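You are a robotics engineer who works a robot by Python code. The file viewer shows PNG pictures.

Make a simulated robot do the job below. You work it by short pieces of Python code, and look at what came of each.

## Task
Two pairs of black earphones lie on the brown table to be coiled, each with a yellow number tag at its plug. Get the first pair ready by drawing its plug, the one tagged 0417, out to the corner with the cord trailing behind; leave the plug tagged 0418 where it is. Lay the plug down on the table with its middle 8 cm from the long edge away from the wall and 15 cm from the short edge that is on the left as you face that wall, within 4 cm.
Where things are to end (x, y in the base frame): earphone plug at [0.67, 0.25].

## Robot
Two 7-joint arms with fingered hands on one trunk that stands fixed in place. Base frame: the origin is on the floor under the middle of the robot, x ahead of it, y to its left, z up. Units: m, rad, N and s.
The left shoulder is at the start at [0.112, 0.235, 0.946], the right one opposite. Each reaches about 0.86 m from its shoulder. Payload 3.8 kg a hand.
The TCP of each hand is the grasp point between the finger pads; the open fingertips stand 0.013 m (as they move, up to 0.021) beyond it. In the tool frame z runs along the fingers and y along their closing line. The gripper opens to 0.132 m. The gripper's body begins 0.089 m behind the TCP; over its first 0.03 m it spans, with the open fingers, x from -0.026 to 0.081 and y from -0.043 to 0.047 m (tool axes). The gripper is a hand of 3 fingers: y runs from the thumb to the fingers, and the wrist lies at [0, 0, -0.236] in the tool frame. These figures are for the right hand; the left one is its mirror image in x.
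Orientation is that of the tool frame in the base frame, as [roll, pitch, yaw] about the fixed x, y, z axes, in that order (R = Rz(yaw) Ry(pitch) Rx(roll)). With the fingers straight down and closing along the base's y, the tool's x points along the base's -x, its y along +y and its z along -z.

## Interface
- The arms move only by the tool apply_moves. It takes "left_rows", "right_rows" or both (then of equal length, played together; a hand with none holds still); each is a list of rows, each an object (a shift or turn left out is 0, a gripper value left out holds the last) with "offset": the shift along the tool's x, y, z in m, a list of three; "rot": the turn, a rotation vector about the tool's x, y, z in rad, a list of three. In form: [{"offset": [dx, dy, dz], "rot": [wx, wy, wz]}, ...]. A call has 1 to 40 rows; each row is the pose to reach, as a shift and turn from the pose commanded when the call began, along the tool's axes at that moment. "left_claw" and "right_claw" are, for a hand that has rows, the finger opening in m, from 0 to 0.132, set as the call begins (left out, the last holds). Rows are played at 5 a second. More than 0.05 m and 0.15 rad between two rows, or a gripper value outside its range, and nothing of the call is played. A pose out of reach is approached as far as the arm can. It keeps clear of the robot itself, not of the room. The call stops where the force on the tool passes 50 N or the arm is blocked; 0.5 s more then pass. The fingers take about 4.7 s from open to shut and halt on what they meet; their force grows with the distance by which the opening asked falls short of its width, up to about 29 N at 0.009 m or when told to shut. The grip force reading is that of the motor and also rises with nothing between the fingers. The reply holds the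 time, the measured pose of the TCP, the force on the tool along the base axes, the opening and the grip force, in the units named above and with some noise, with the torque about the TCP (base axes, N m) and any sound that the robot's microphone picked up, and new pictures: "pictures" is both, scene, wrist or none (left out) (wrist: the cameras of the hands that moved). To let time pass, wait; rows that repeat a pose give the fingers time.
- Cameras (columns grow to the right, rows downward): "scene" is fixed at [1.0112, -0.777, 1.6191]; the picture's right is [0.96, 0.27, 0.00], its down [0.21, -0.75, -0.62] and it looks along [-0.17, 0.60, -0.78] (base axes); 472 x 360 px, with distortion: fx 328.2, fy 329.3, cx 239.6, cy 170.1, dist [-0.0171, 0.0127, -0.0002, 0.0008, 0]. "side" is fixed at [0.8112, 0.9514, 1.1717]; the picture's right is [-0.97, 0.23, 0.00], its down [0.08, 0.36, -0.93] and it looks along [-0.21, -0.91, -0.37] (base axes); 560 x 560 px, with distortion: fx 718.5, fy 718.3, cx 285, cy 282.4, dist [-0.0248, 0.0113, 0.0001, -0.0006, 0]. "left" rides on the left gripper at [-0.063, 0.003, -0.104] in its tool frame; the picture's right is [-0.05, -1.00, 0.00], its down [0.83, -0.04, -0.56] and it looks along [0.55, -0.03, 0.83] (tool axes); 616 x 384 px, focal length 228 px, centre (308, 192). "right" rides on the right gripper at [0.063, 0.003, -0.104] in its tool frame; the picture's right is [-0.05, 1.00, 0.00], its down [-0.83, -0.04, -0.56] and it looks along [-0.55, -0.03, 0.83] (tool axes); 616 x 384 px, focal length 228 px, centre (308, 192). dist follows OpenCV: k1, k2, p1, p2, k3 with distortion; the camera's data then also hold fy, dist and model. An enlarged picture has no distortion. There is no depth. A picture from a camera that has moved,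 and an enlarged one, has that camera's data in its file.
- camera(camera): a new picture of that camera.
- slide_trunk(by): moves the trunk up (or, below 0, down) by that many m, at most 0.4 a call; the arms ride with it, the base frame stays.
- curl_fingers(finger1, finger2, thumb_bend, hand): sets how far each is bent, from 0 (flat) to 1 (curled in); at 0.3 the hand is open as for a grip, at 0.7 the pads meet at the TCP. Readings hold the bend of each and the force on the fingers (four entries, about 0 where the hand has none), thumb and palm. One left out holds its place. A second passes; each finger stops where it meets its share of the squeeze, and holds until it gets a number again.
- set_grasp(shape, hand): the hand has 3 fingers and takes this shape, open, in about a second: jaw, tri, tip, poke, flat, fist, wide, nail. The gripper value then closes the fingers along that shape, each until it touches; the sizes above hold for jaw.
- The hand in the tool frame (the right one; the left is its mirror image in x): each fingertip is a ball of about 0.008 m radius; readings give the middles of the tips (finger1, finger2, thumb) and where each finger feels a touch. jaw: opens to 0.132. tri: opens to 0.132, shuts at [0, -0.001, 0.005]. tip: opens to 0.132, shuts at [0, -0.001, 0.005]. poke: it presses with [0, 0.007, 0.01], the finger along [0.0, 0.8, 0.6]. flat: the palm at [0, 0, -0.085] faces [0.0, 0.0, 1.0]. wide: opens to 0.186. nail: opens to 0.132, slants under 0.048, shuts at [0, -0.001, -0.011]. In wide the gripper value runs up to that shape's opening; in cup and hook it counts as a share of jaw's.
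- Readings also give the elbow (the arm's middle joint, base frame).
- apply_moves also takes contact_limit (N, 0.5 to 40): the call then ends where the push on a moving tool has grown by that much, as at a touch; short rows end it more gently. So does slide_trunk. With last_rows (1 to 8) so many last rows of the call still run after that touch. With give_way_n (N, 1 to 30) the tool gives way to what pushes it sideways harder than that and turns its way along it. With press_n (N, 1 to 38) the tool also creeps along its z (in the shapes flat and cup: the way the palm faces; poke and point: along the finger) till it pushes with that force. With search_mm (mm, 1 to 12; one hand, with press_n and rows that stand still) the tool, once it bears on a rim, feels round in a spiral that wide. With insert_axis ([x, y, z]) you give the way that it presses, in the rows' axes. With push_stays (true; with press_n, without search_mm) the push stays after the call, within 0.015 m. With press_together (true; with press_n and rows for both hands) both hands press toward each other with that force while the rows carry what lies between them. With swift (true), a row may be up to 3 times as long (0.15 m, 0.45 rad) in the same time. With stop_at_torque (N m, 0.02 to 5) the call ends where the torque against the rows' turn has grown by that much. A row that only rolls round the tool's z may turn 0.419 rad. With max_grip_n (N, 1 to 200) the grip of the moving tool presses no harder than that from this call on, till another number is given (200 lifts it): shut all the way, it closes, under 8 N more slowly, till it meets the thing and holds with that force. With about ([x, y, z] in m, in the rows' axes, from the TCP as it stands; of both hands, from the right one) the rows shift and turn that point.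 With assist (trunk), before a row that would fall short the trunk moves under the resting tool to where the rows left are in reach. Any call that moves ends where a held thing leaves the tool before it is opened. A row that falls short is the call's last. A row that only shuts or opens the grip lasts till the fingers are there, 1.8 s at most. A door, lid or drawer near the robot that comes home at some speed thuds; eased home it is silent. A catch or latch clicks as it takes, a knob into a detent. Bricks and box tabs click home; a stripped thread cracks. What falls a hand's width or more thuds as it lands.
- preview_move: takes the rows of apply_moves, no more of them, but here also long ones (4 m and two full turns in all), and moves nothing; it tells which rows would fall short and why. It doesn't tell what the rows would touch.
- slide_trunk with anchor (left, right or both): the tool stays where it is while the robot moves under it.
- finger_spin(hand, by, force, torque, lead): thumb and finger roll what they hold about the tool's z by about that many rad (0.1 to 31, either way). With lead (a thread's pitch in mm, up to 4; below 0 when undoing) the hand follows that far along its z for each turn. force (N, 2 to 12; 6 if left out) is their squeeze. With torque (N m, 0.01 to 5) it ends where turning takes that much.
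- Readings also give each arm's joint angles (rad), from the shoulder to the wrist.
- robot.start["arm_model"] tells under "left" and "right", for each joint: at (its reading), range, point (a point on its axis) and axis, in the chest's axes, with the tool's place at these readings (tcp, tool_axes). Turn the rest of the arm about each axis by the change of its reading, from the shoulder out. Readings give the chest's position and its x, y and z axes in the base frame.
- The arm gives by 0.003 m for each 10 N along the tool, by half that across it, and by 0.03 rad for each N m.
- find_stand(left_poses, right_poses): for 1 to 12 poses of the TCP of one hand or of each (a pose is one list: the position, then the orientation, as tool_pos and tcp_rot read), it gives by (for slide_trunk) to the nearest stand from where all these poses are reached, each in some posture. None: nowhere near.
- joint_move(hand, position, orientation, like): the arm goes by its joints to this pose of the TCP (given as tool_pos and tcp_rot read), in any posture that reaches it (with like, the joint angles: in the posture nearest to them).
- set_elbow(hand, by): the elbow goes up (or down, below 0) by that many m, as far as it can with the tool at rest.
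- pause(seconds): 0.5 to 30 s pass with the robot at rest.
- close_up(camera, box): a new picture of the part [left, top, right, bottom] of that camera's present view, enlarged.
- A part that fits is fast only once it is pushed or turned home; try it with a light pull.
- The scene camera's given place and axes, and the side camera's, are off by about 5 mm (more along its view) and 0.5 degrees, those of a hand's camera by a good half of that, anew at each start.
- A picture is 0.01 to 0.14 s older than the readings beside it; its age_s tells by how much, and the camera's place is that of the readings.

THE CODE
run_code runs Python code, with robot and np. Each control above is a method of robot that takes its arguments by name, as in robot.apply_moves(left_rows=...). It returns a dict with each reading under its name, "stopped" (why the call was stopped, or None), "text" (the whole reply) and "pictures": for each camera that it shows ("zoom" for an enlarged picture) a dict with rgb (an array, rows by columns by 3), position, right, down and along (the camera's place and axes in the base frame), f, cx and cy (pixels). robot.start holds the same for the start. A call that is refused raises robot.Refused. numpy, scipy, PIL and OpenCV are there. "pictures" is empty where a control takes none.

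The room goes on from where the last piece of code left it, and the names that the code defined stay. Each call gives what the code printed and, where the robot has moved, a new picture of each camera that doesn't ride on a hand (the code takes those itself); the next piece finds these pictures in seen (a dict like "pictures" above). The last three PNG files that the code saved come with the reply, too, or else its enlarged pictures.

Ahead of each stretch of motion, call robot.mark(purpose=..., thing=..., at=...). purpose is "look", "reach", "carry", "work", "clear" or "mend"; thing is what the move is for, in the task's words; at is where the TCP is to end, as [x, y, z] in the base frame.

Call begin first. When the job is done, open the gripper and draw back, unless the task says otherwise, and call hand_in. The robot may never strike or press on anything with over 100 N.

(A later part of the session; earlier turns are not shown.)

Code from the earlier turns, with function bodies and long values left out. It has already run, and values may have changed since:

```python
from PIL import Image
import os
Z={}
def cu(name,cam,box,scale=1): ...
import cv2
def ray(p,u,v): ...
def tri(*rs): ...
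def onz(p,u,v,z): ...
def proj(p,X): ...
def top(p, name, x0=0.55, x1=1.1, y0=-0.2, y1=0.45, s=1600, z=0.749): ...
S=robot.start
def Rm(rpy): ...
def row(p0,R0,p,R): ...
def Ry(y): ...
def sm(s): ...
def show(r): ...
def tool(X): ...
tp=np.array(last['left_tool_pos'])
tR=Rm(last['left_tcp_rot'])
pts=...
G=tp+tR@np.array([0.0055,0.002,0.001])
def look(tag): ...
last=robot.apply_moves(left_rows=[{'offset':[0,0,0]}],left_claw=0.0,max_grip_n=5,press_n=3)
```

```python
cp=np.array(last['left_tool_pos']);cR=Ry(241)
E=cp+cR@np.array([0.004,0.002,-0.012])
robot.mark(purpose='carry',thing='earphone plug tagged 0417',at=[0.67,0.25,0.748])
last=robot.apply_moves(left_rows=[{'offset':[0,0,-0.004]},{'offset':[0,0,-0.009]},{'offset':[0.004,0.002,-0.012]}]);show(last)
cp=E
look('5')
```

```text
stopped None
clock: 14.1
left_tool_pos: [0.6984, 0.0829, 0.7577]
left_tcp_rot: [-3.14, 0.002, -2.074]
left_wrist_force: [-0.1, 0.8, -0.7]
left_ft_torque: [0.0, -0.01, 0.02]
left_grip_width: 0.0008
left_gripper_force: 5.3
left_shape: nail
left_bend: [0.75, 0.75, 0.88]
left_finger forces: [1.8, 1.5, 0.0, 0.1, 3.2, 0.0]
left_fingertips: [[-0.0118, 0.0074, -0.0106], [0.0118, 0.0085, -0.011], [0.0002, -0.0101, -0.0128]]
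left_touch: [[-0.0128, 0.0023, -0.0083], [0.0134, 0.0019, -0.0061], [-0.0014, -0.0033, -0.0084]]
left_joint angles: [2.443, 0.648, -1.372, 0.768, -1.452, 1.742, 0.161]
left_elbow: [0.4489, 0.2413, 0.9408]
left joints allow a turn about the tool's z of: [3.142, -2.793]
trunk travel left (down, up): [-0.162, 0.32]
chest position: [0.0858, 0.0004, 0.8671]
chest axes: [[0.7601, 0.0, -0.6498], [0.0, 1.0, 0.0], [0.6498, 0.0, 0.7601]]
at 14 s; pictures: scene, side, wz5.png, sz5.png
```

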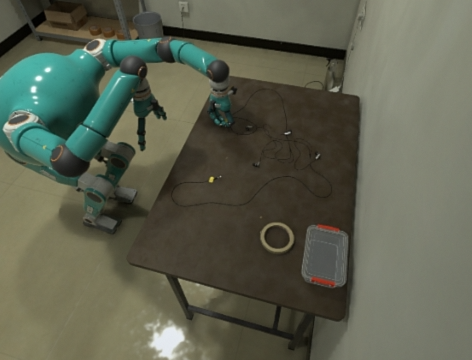

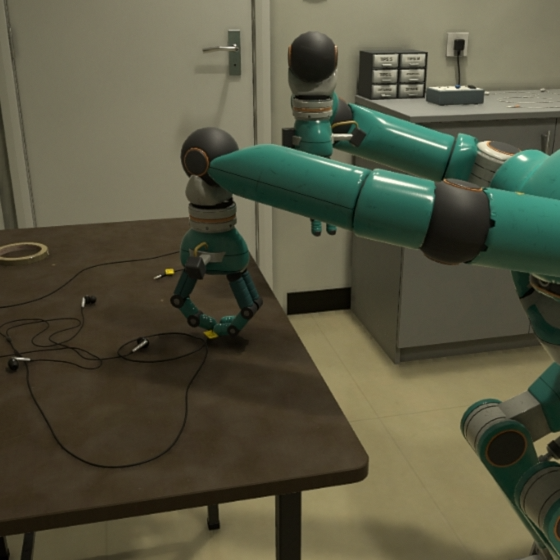

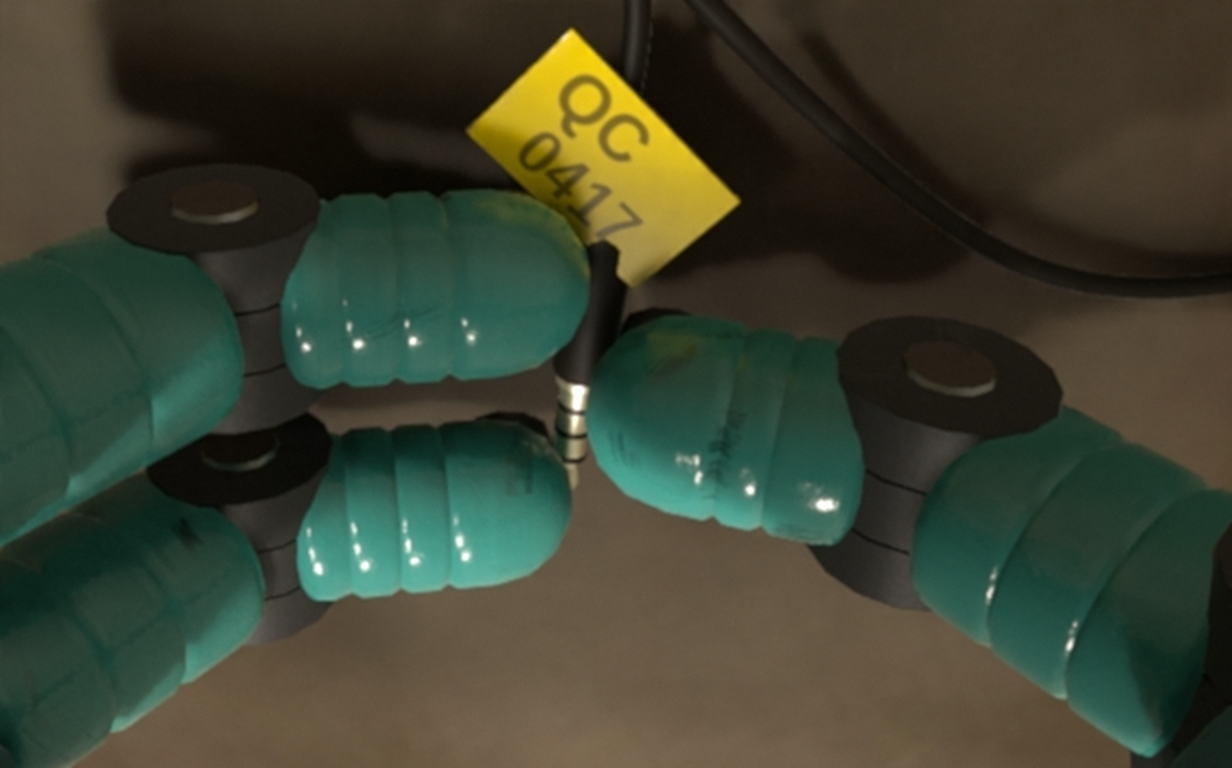

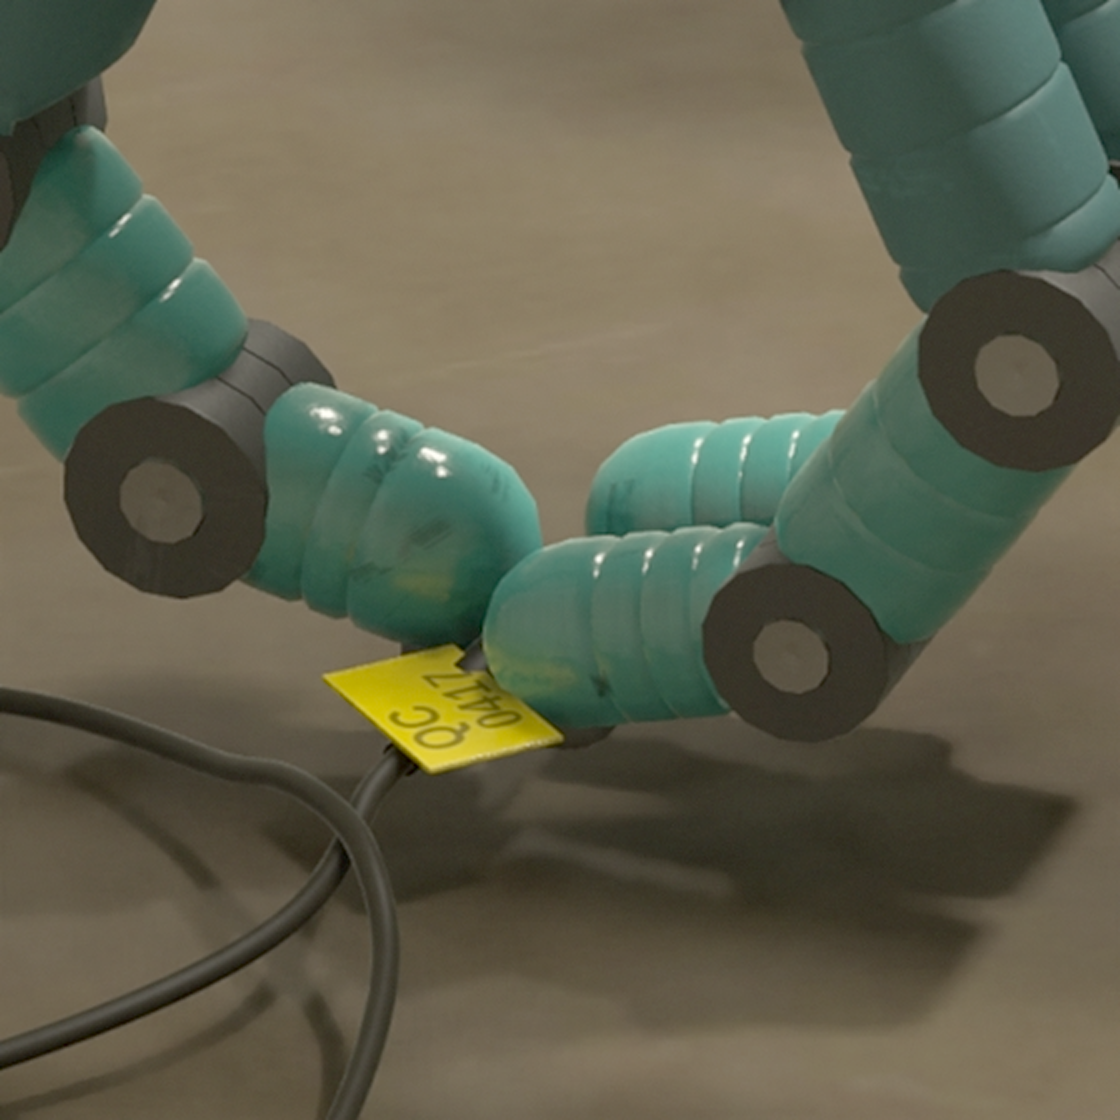

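```python
yawE=142
E=np.array([0.672,0.25,0.752])+Ry(yawE)@np.array([0.005,0,0])
C=np.array([0.652,0.115,0]);N=20;poses=[]
for i in range(1,N+1):
    s=sm(i/N);p=(1-s)**2*cp+2*s*(1-s)*C+s*s*E
    p[2]=cp[2]+(E[2]-cp[2])*s**3+0.004*np.sin(np.pi*s)
    poses.append((p,Ry(241+(yawE-241)*s)))
rows=[row(cp,cR,*q) for q in poses]
pv=robot.preview_move(left_rows=rows);print(pv['text'])
if pv['text'].startswith('every row'):
    robot.mark(purpose='carry',thing='earphone plug tagged 0417',at=[E[0],E[1],0.748])
    last=robot.apply_moves(left_rows=rows);show(last);cp,cR=poses[-1]
    cu('wz6','left',[108,10,508,260],2)
    cu('c6','side',[0,230,320,550],2)
    cu('all6','scene',[160,70,350,215]);top(Z['all6'],'top6.png');os.remove('all6.png')
```

```text
every row is in reach
left fingertips at the last pose, as now bent (base frame): [[0.682, 0.251, 0.762], [0.664, 0.266, 0.762], [0.662, 0.244, 0.763]]
stopped None
clock: 18.4
left_tool_pos: [0.6677, 0.2511, 0.7512]
left_tcp_rot: [-3.139, 0.004, 2.482]
left_wrist_force: [0.2, 0.6, -0.1]
left_ft_torque: [-0.01, 0.0, -0.02]
left_grip_width: 0.0008
left_gripper_force: 5.4
left_shape: nail
left_bend: [0.75, 0.75, 0.88]
left_finger forces: [1.8, 1.3, 0.0, 0.0, 3.2, 0.0]
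left_fingertips: [[-0.0118, 0.0074, -0.0106], [0.0118, 0.0085, -0.011], [0.0002, -0.0101, -0.0128]]
left_touch: [[-0.0124, 0.0023, -0.0079], [0.0136, 0.0025, -0.0065], [-0.0005, -0.0039, -0.0084]]
left_joint angles: [2.295, 1.124, -1.26, 1.185, -1.471, 1.768, -1.635]
left_elbow: [0.4093, 0.3917, 0.9274]
left joints allow a turn about the tool's z of: [1.222, -4.538]
trunk travel left (down, up): [-0.162, 0.32]
chest position: [0.0858, 0.0004, 0.8671]
chest axes: [[0.7601, 0.0, -0.6498], [0.0, 1.0, 0.0], [0.6498, 0.0, 0.7601]]
at 18 s; pictures: scene, side, wz6.png, c6.png, top6.png
```

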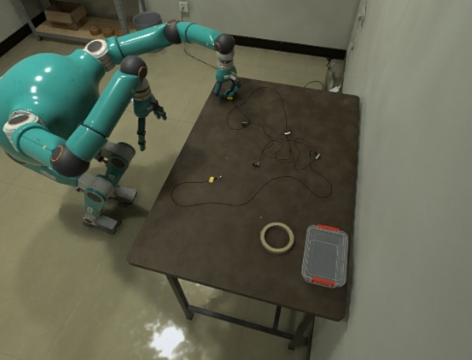

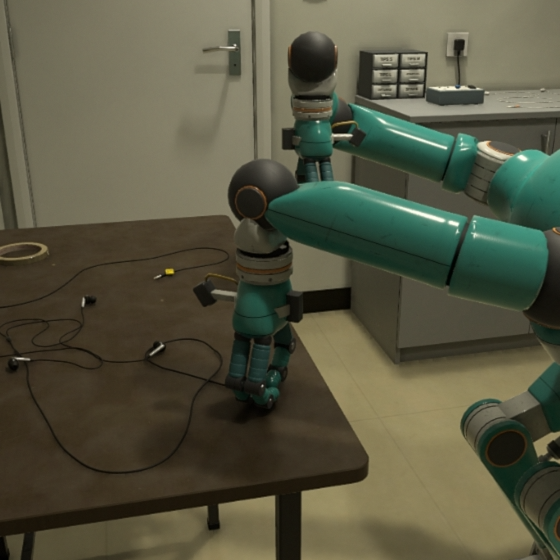

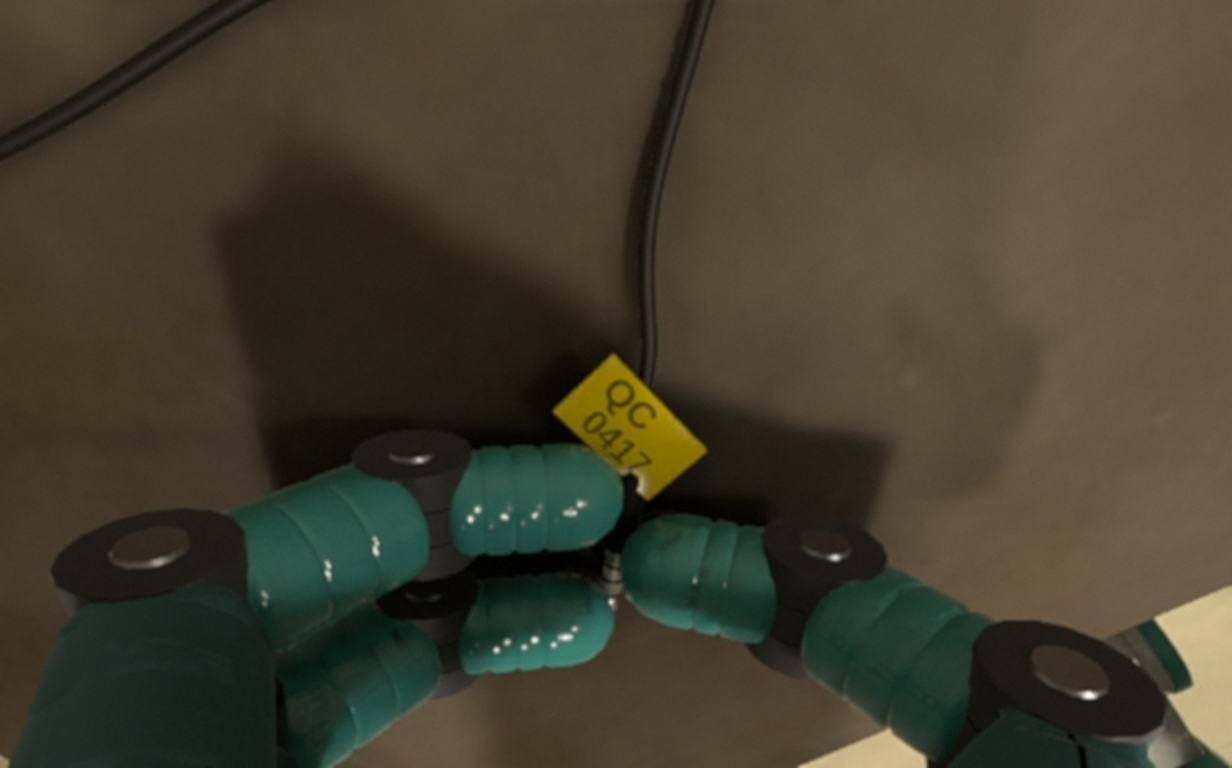

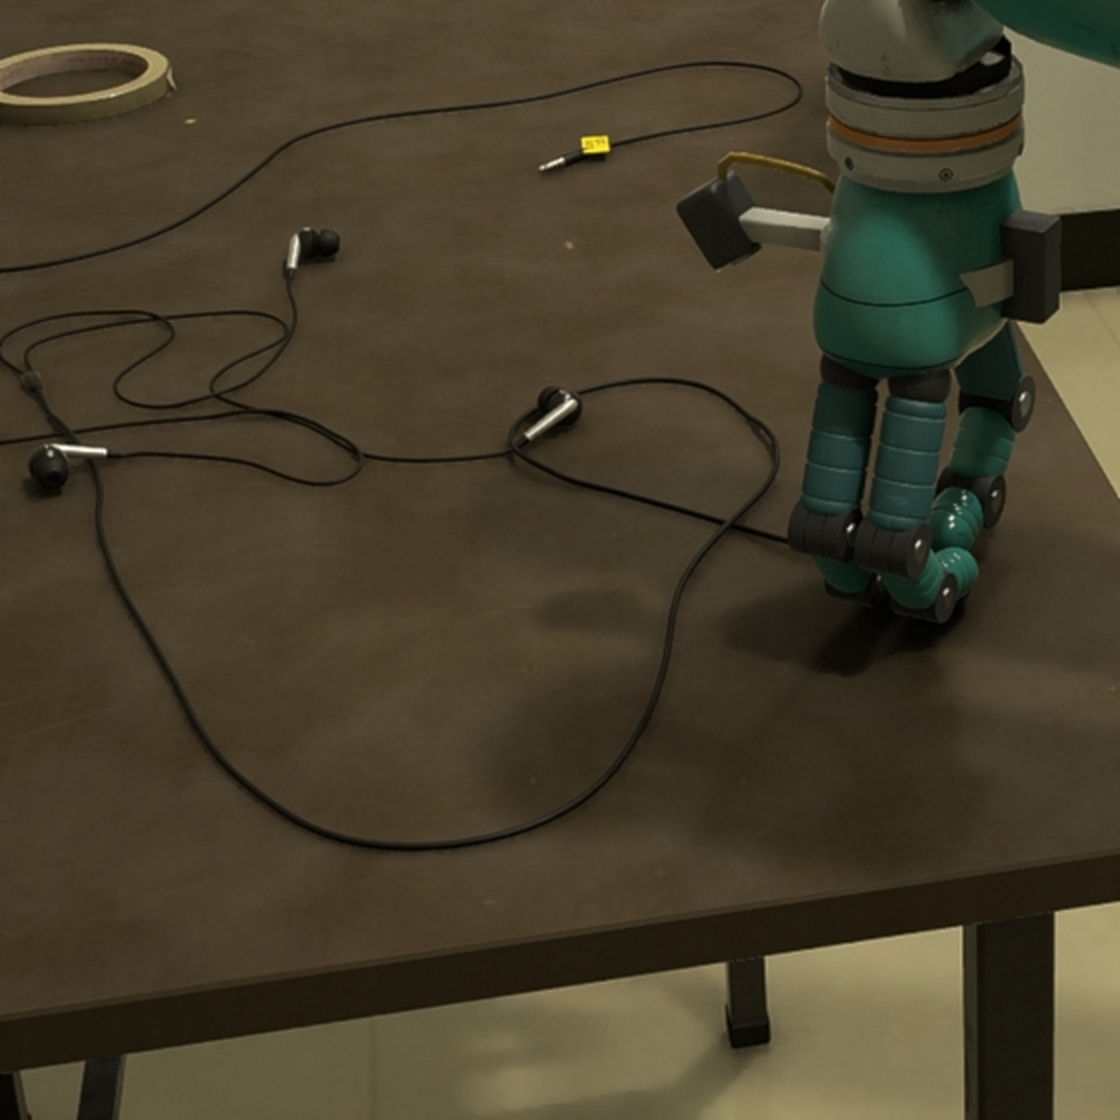

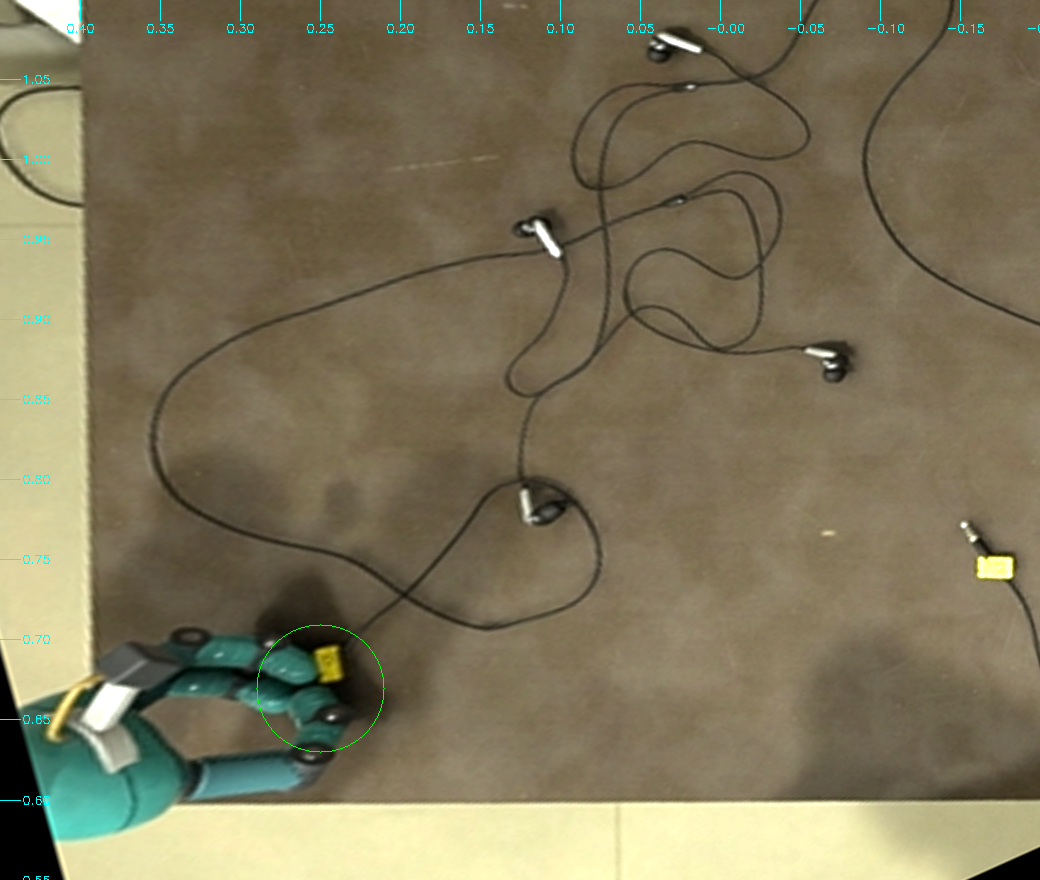

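```python
robot.mark(purpose='carry',thing='earphone plug tagged 0417',at=[0.668,0.252,0.7473])
last=robot.apply_moves(left_rows=[{'offset':[0,0,0.0025]},{'offset':[0,0,0.0042]}],contact_limit=3);show(last)
robot.mark(purpose='clear',thing='earphone plug tagged 0417',at=list(last['left_tool_pos']))
last=robot.apply_moves(left_rows=[{'offset':[0,0,0]}],left_claw=0.026);show(last)
cu('wz7','left',[108,10,508,260],2)
```

```text
stopped None
clock: 19.2
left_tool_pos: [0.6684, 0.2511, 0.7468]
left_tcp_rot: [-3.141, 0.004, 2.484]
left_wrist_force: [-0.2, -0.5, 0.5]
left_ft_torque: [-0.01, 0.02, -0.04]
left_grip_width: 0.0008
left_gripper_force: 5.0
left_shape: nail
left_bend: [0.75, 0.75, 0.88]
left_finger forces: [2.0, 1.5, 0.0, 0.1, 3.2, 0.0]
left_fingertips: [[-0.0118, 0.0074, -0.0106], [0.0118, 0.0085, -0.011], [0.0002, -0.0101, -0.0128]]
left_touch: [[-0.0115, 0.002, -0.0072], [0.0136, 0.0025, -0.0065], [-0.0013, -0.0032, -0.0083]]
left_joint angles: [2.288, 1.124, -1.26, 1.19, -1.475, 1.761, -1.632]
left_elbow: [0.4101, 0.3938, 0.9251]
left joints allow a turn about the tool's z of: [1.222, -4.538]
trunk travel left (down, up): [-0.162, 0.32]
chest position: [0.0858, 0.0004, 0.8671]
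chest axes: [[0.7601, 0.0, -0.6498], [0.0, 1.0, 0.0], [0.6498, 0.0, 0.7601]]
stopped None
clock: 20.5
left_tool_pos: [0.6683, 0.2511, 0.7468]
left_tcp_rot: [-3.139, 0.004, 2.484]
left_wrist_force: [0.3, 0.2, -0.5]
left_mean force: [-0.16, 0.07, 0.34]
left_ft_torque: [0.02, -0.03, -0.02]
left_grip_width: 0.024
left_gripper_force: 0.1
left_shape: nail
left_bend: [0.67, 0.68, 0.5]
left_finger forces: [0.0, 0.0, 0.0, 0.0, 0.0, 0.0]
left_fingertips: [[-0.0128, 0.0208, -0.011], [0.0113, 0.0214, -0.0109], [0.0004, -0.0219, -0.0121]]
left_joint angles: [2.288, 1.124, -1.26, 1.19, -1.473, 1.761, -1.632]
left_elbow: [0.4101, 0.3938, 0.9251]
left joints allow a turn about the tool's z of: [1.222, -4.538]
trunk travel left (down, up): [-0.162, 0.32]
chest position: [0.0858, 0.0004, 0.8671]
chest axes: [[0.7601, 0.0, -0.6498], [0.0, 1.0, 0.0], [0.6498, 0.0, 0.7601]]
at 21 s; pictures: scene, side, wz7.png
```

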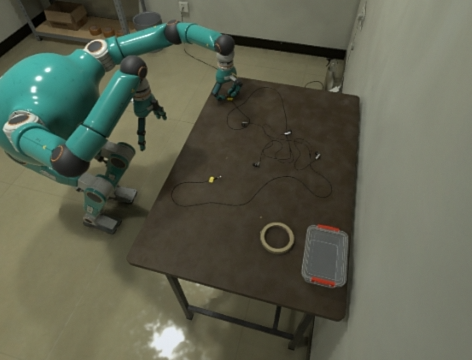

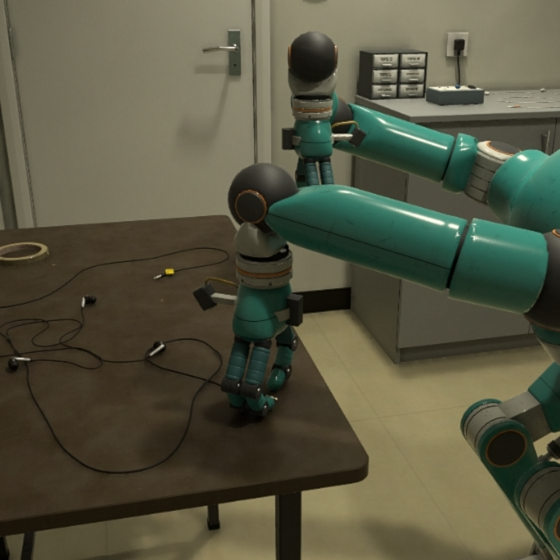

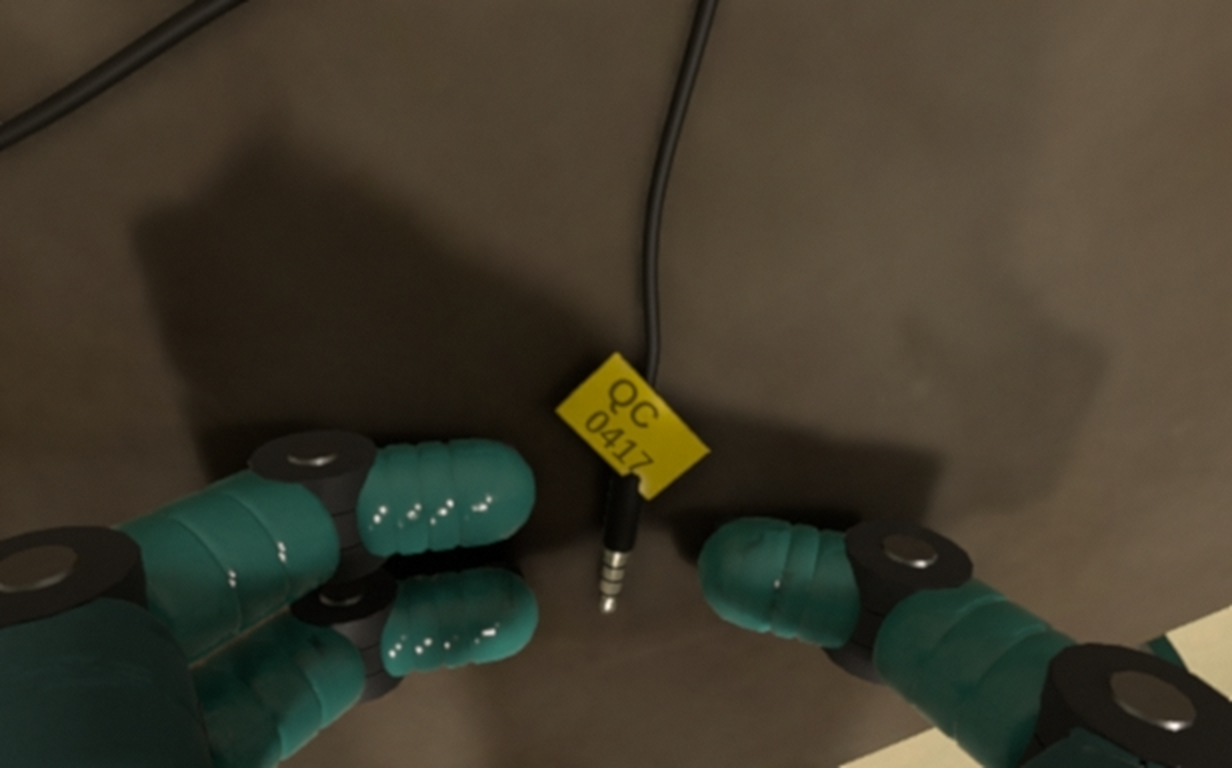

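```python
cp=np.array(last['left_tool_pos']);cR=Ry(yawE)
E=np.array([0.56,0.29,0.865]);C=np.array([cp[0],cp[1],0.855]);N=12;poses=[]
for i in range(1,N+1):
    s=sm(i/N);poses.append(((1-s)**2*cp+2*s*(1-s)*C+s*s*E,cR))
rows=[row(cp,cR,*q) for q in poses]
pv=robot.preview_move(left_rows=rows);print(pv['text'])
if pv['text'].startswith('every row'):
    robot.mark(purpose='clear',thing='earphone plug tagged 0417',at=E.tolist())
    last=robot.apply_moves(left_rows=rows,left_claw=0.09);show(last)
    cu('c8','side',[210,350,310,450],2)
    cu('o8','side',[130,235,210,315])
    cu('all8','scene',[160,70,350,215]);top(Z['all8'],'top8.png');os.remove('all8.png')
```

```text
every row is in reach
left fingertips at the last pose, as now bent (base frame): [[0.582, 0.3, 0.876], [0.563, 0.315, 0.876], [0.546, 0.274, 0.877]]
stopped None
clock: 23.4
left_tool_pos: [0.5599, 0.2921, 0.8647]
left_tcp_rot: [-3.141, 0.004, 2.484]
left_wrist_force: [0.1, -0.2, -0.4]
left_ft_torque: [-0.02, -0.02, -0.03]
left_grip_width: 0.0912
left_gripper_force: 0.2
left_shape: nail
left_bend: [0.43, 0.43, 0.43]
left_finger forces: [0.0, 0.1, 0.1, 0.0, 0.0, 0.1]
left_fingertips: [[-0.0119, 0.0531, 0.0063], [0.012, 0.0527, 0.0052], [0.0, -0.0544, 0.0039]]
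left_joint angles: [2.574, 1.426, -1.342, 1.534, -1.237, 1.936, -1.491]
left_elbow: [0.3393, 0.4533, 0.9844]
left joints allow a turn about the tool's z of: [1.396, -4.538]
trunk travel left (down, up): [-0.162, 0.32]
chest position: [0.0863, 0.0002, 0.8663]
chest axes: [[0.7592, 0.0, -0.6508], [0.0, 1.0, 0.0], [0.6508, 0.0, 0.7592]]
at 23 s; pictures: scene, side, c8.png, o8.png, top8.png
```

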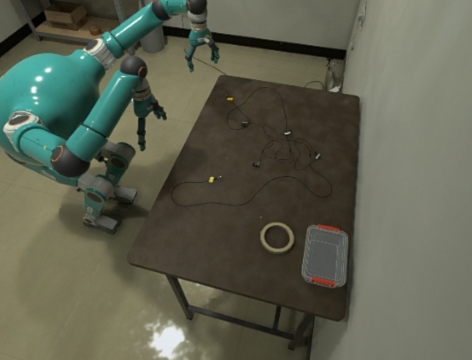

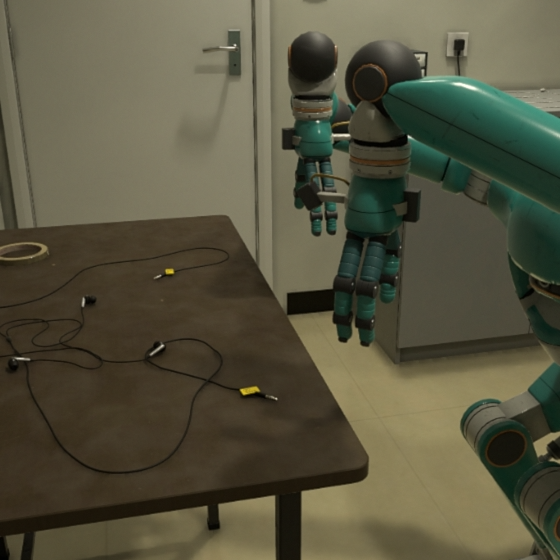

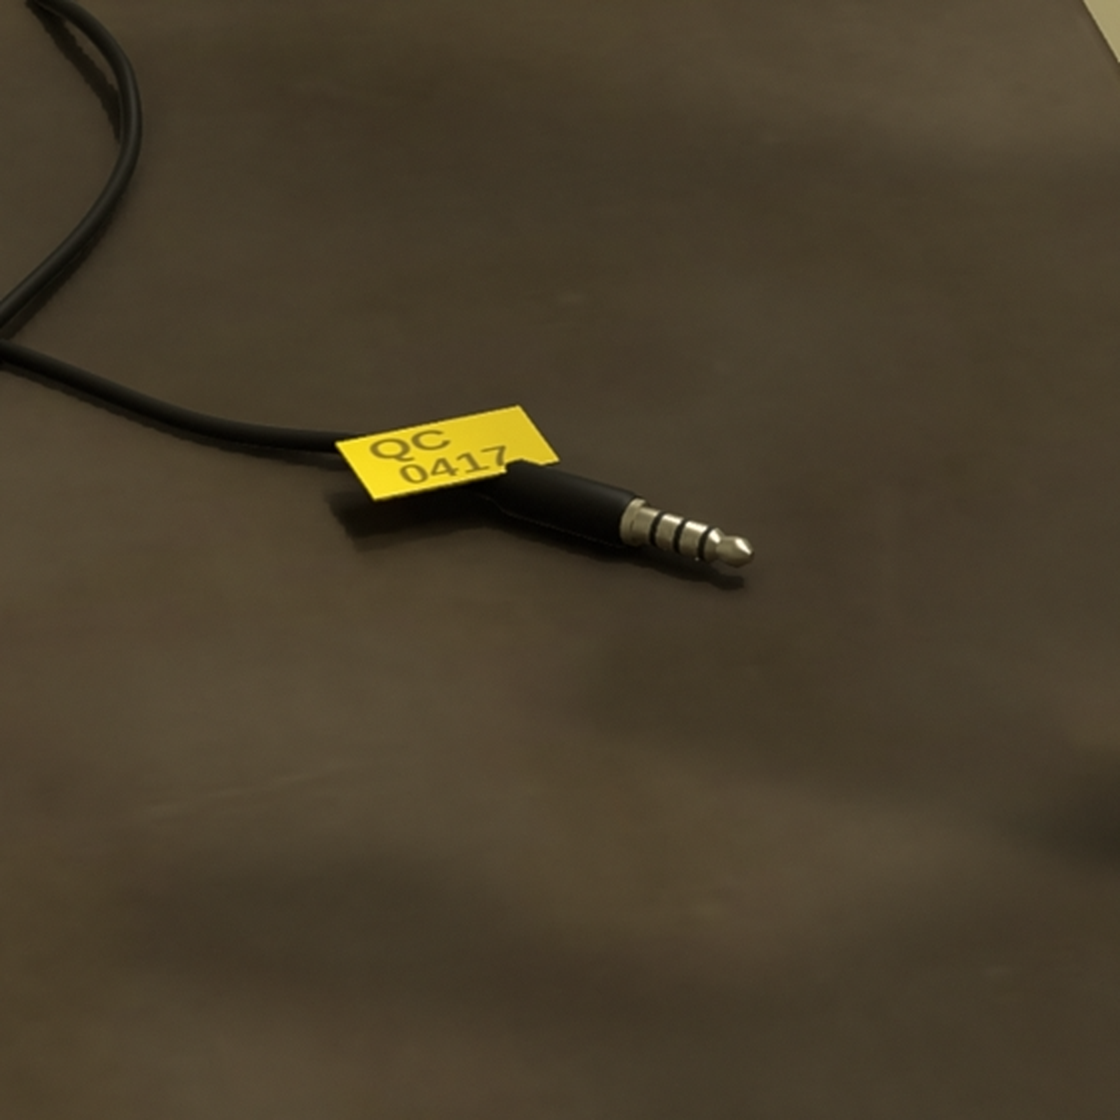

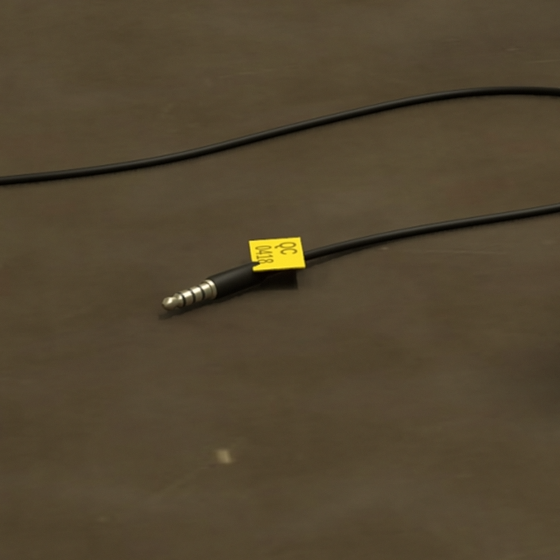

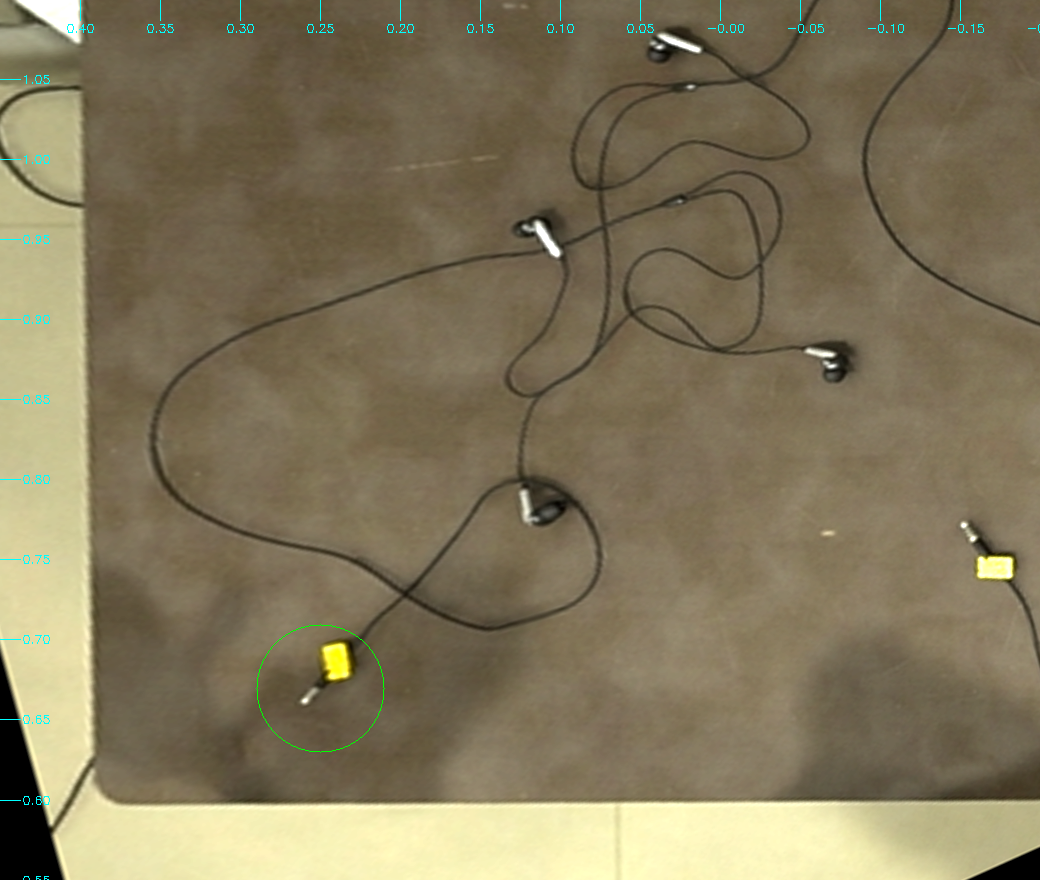

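Request:
hand_in()

```text
Handed in.
```

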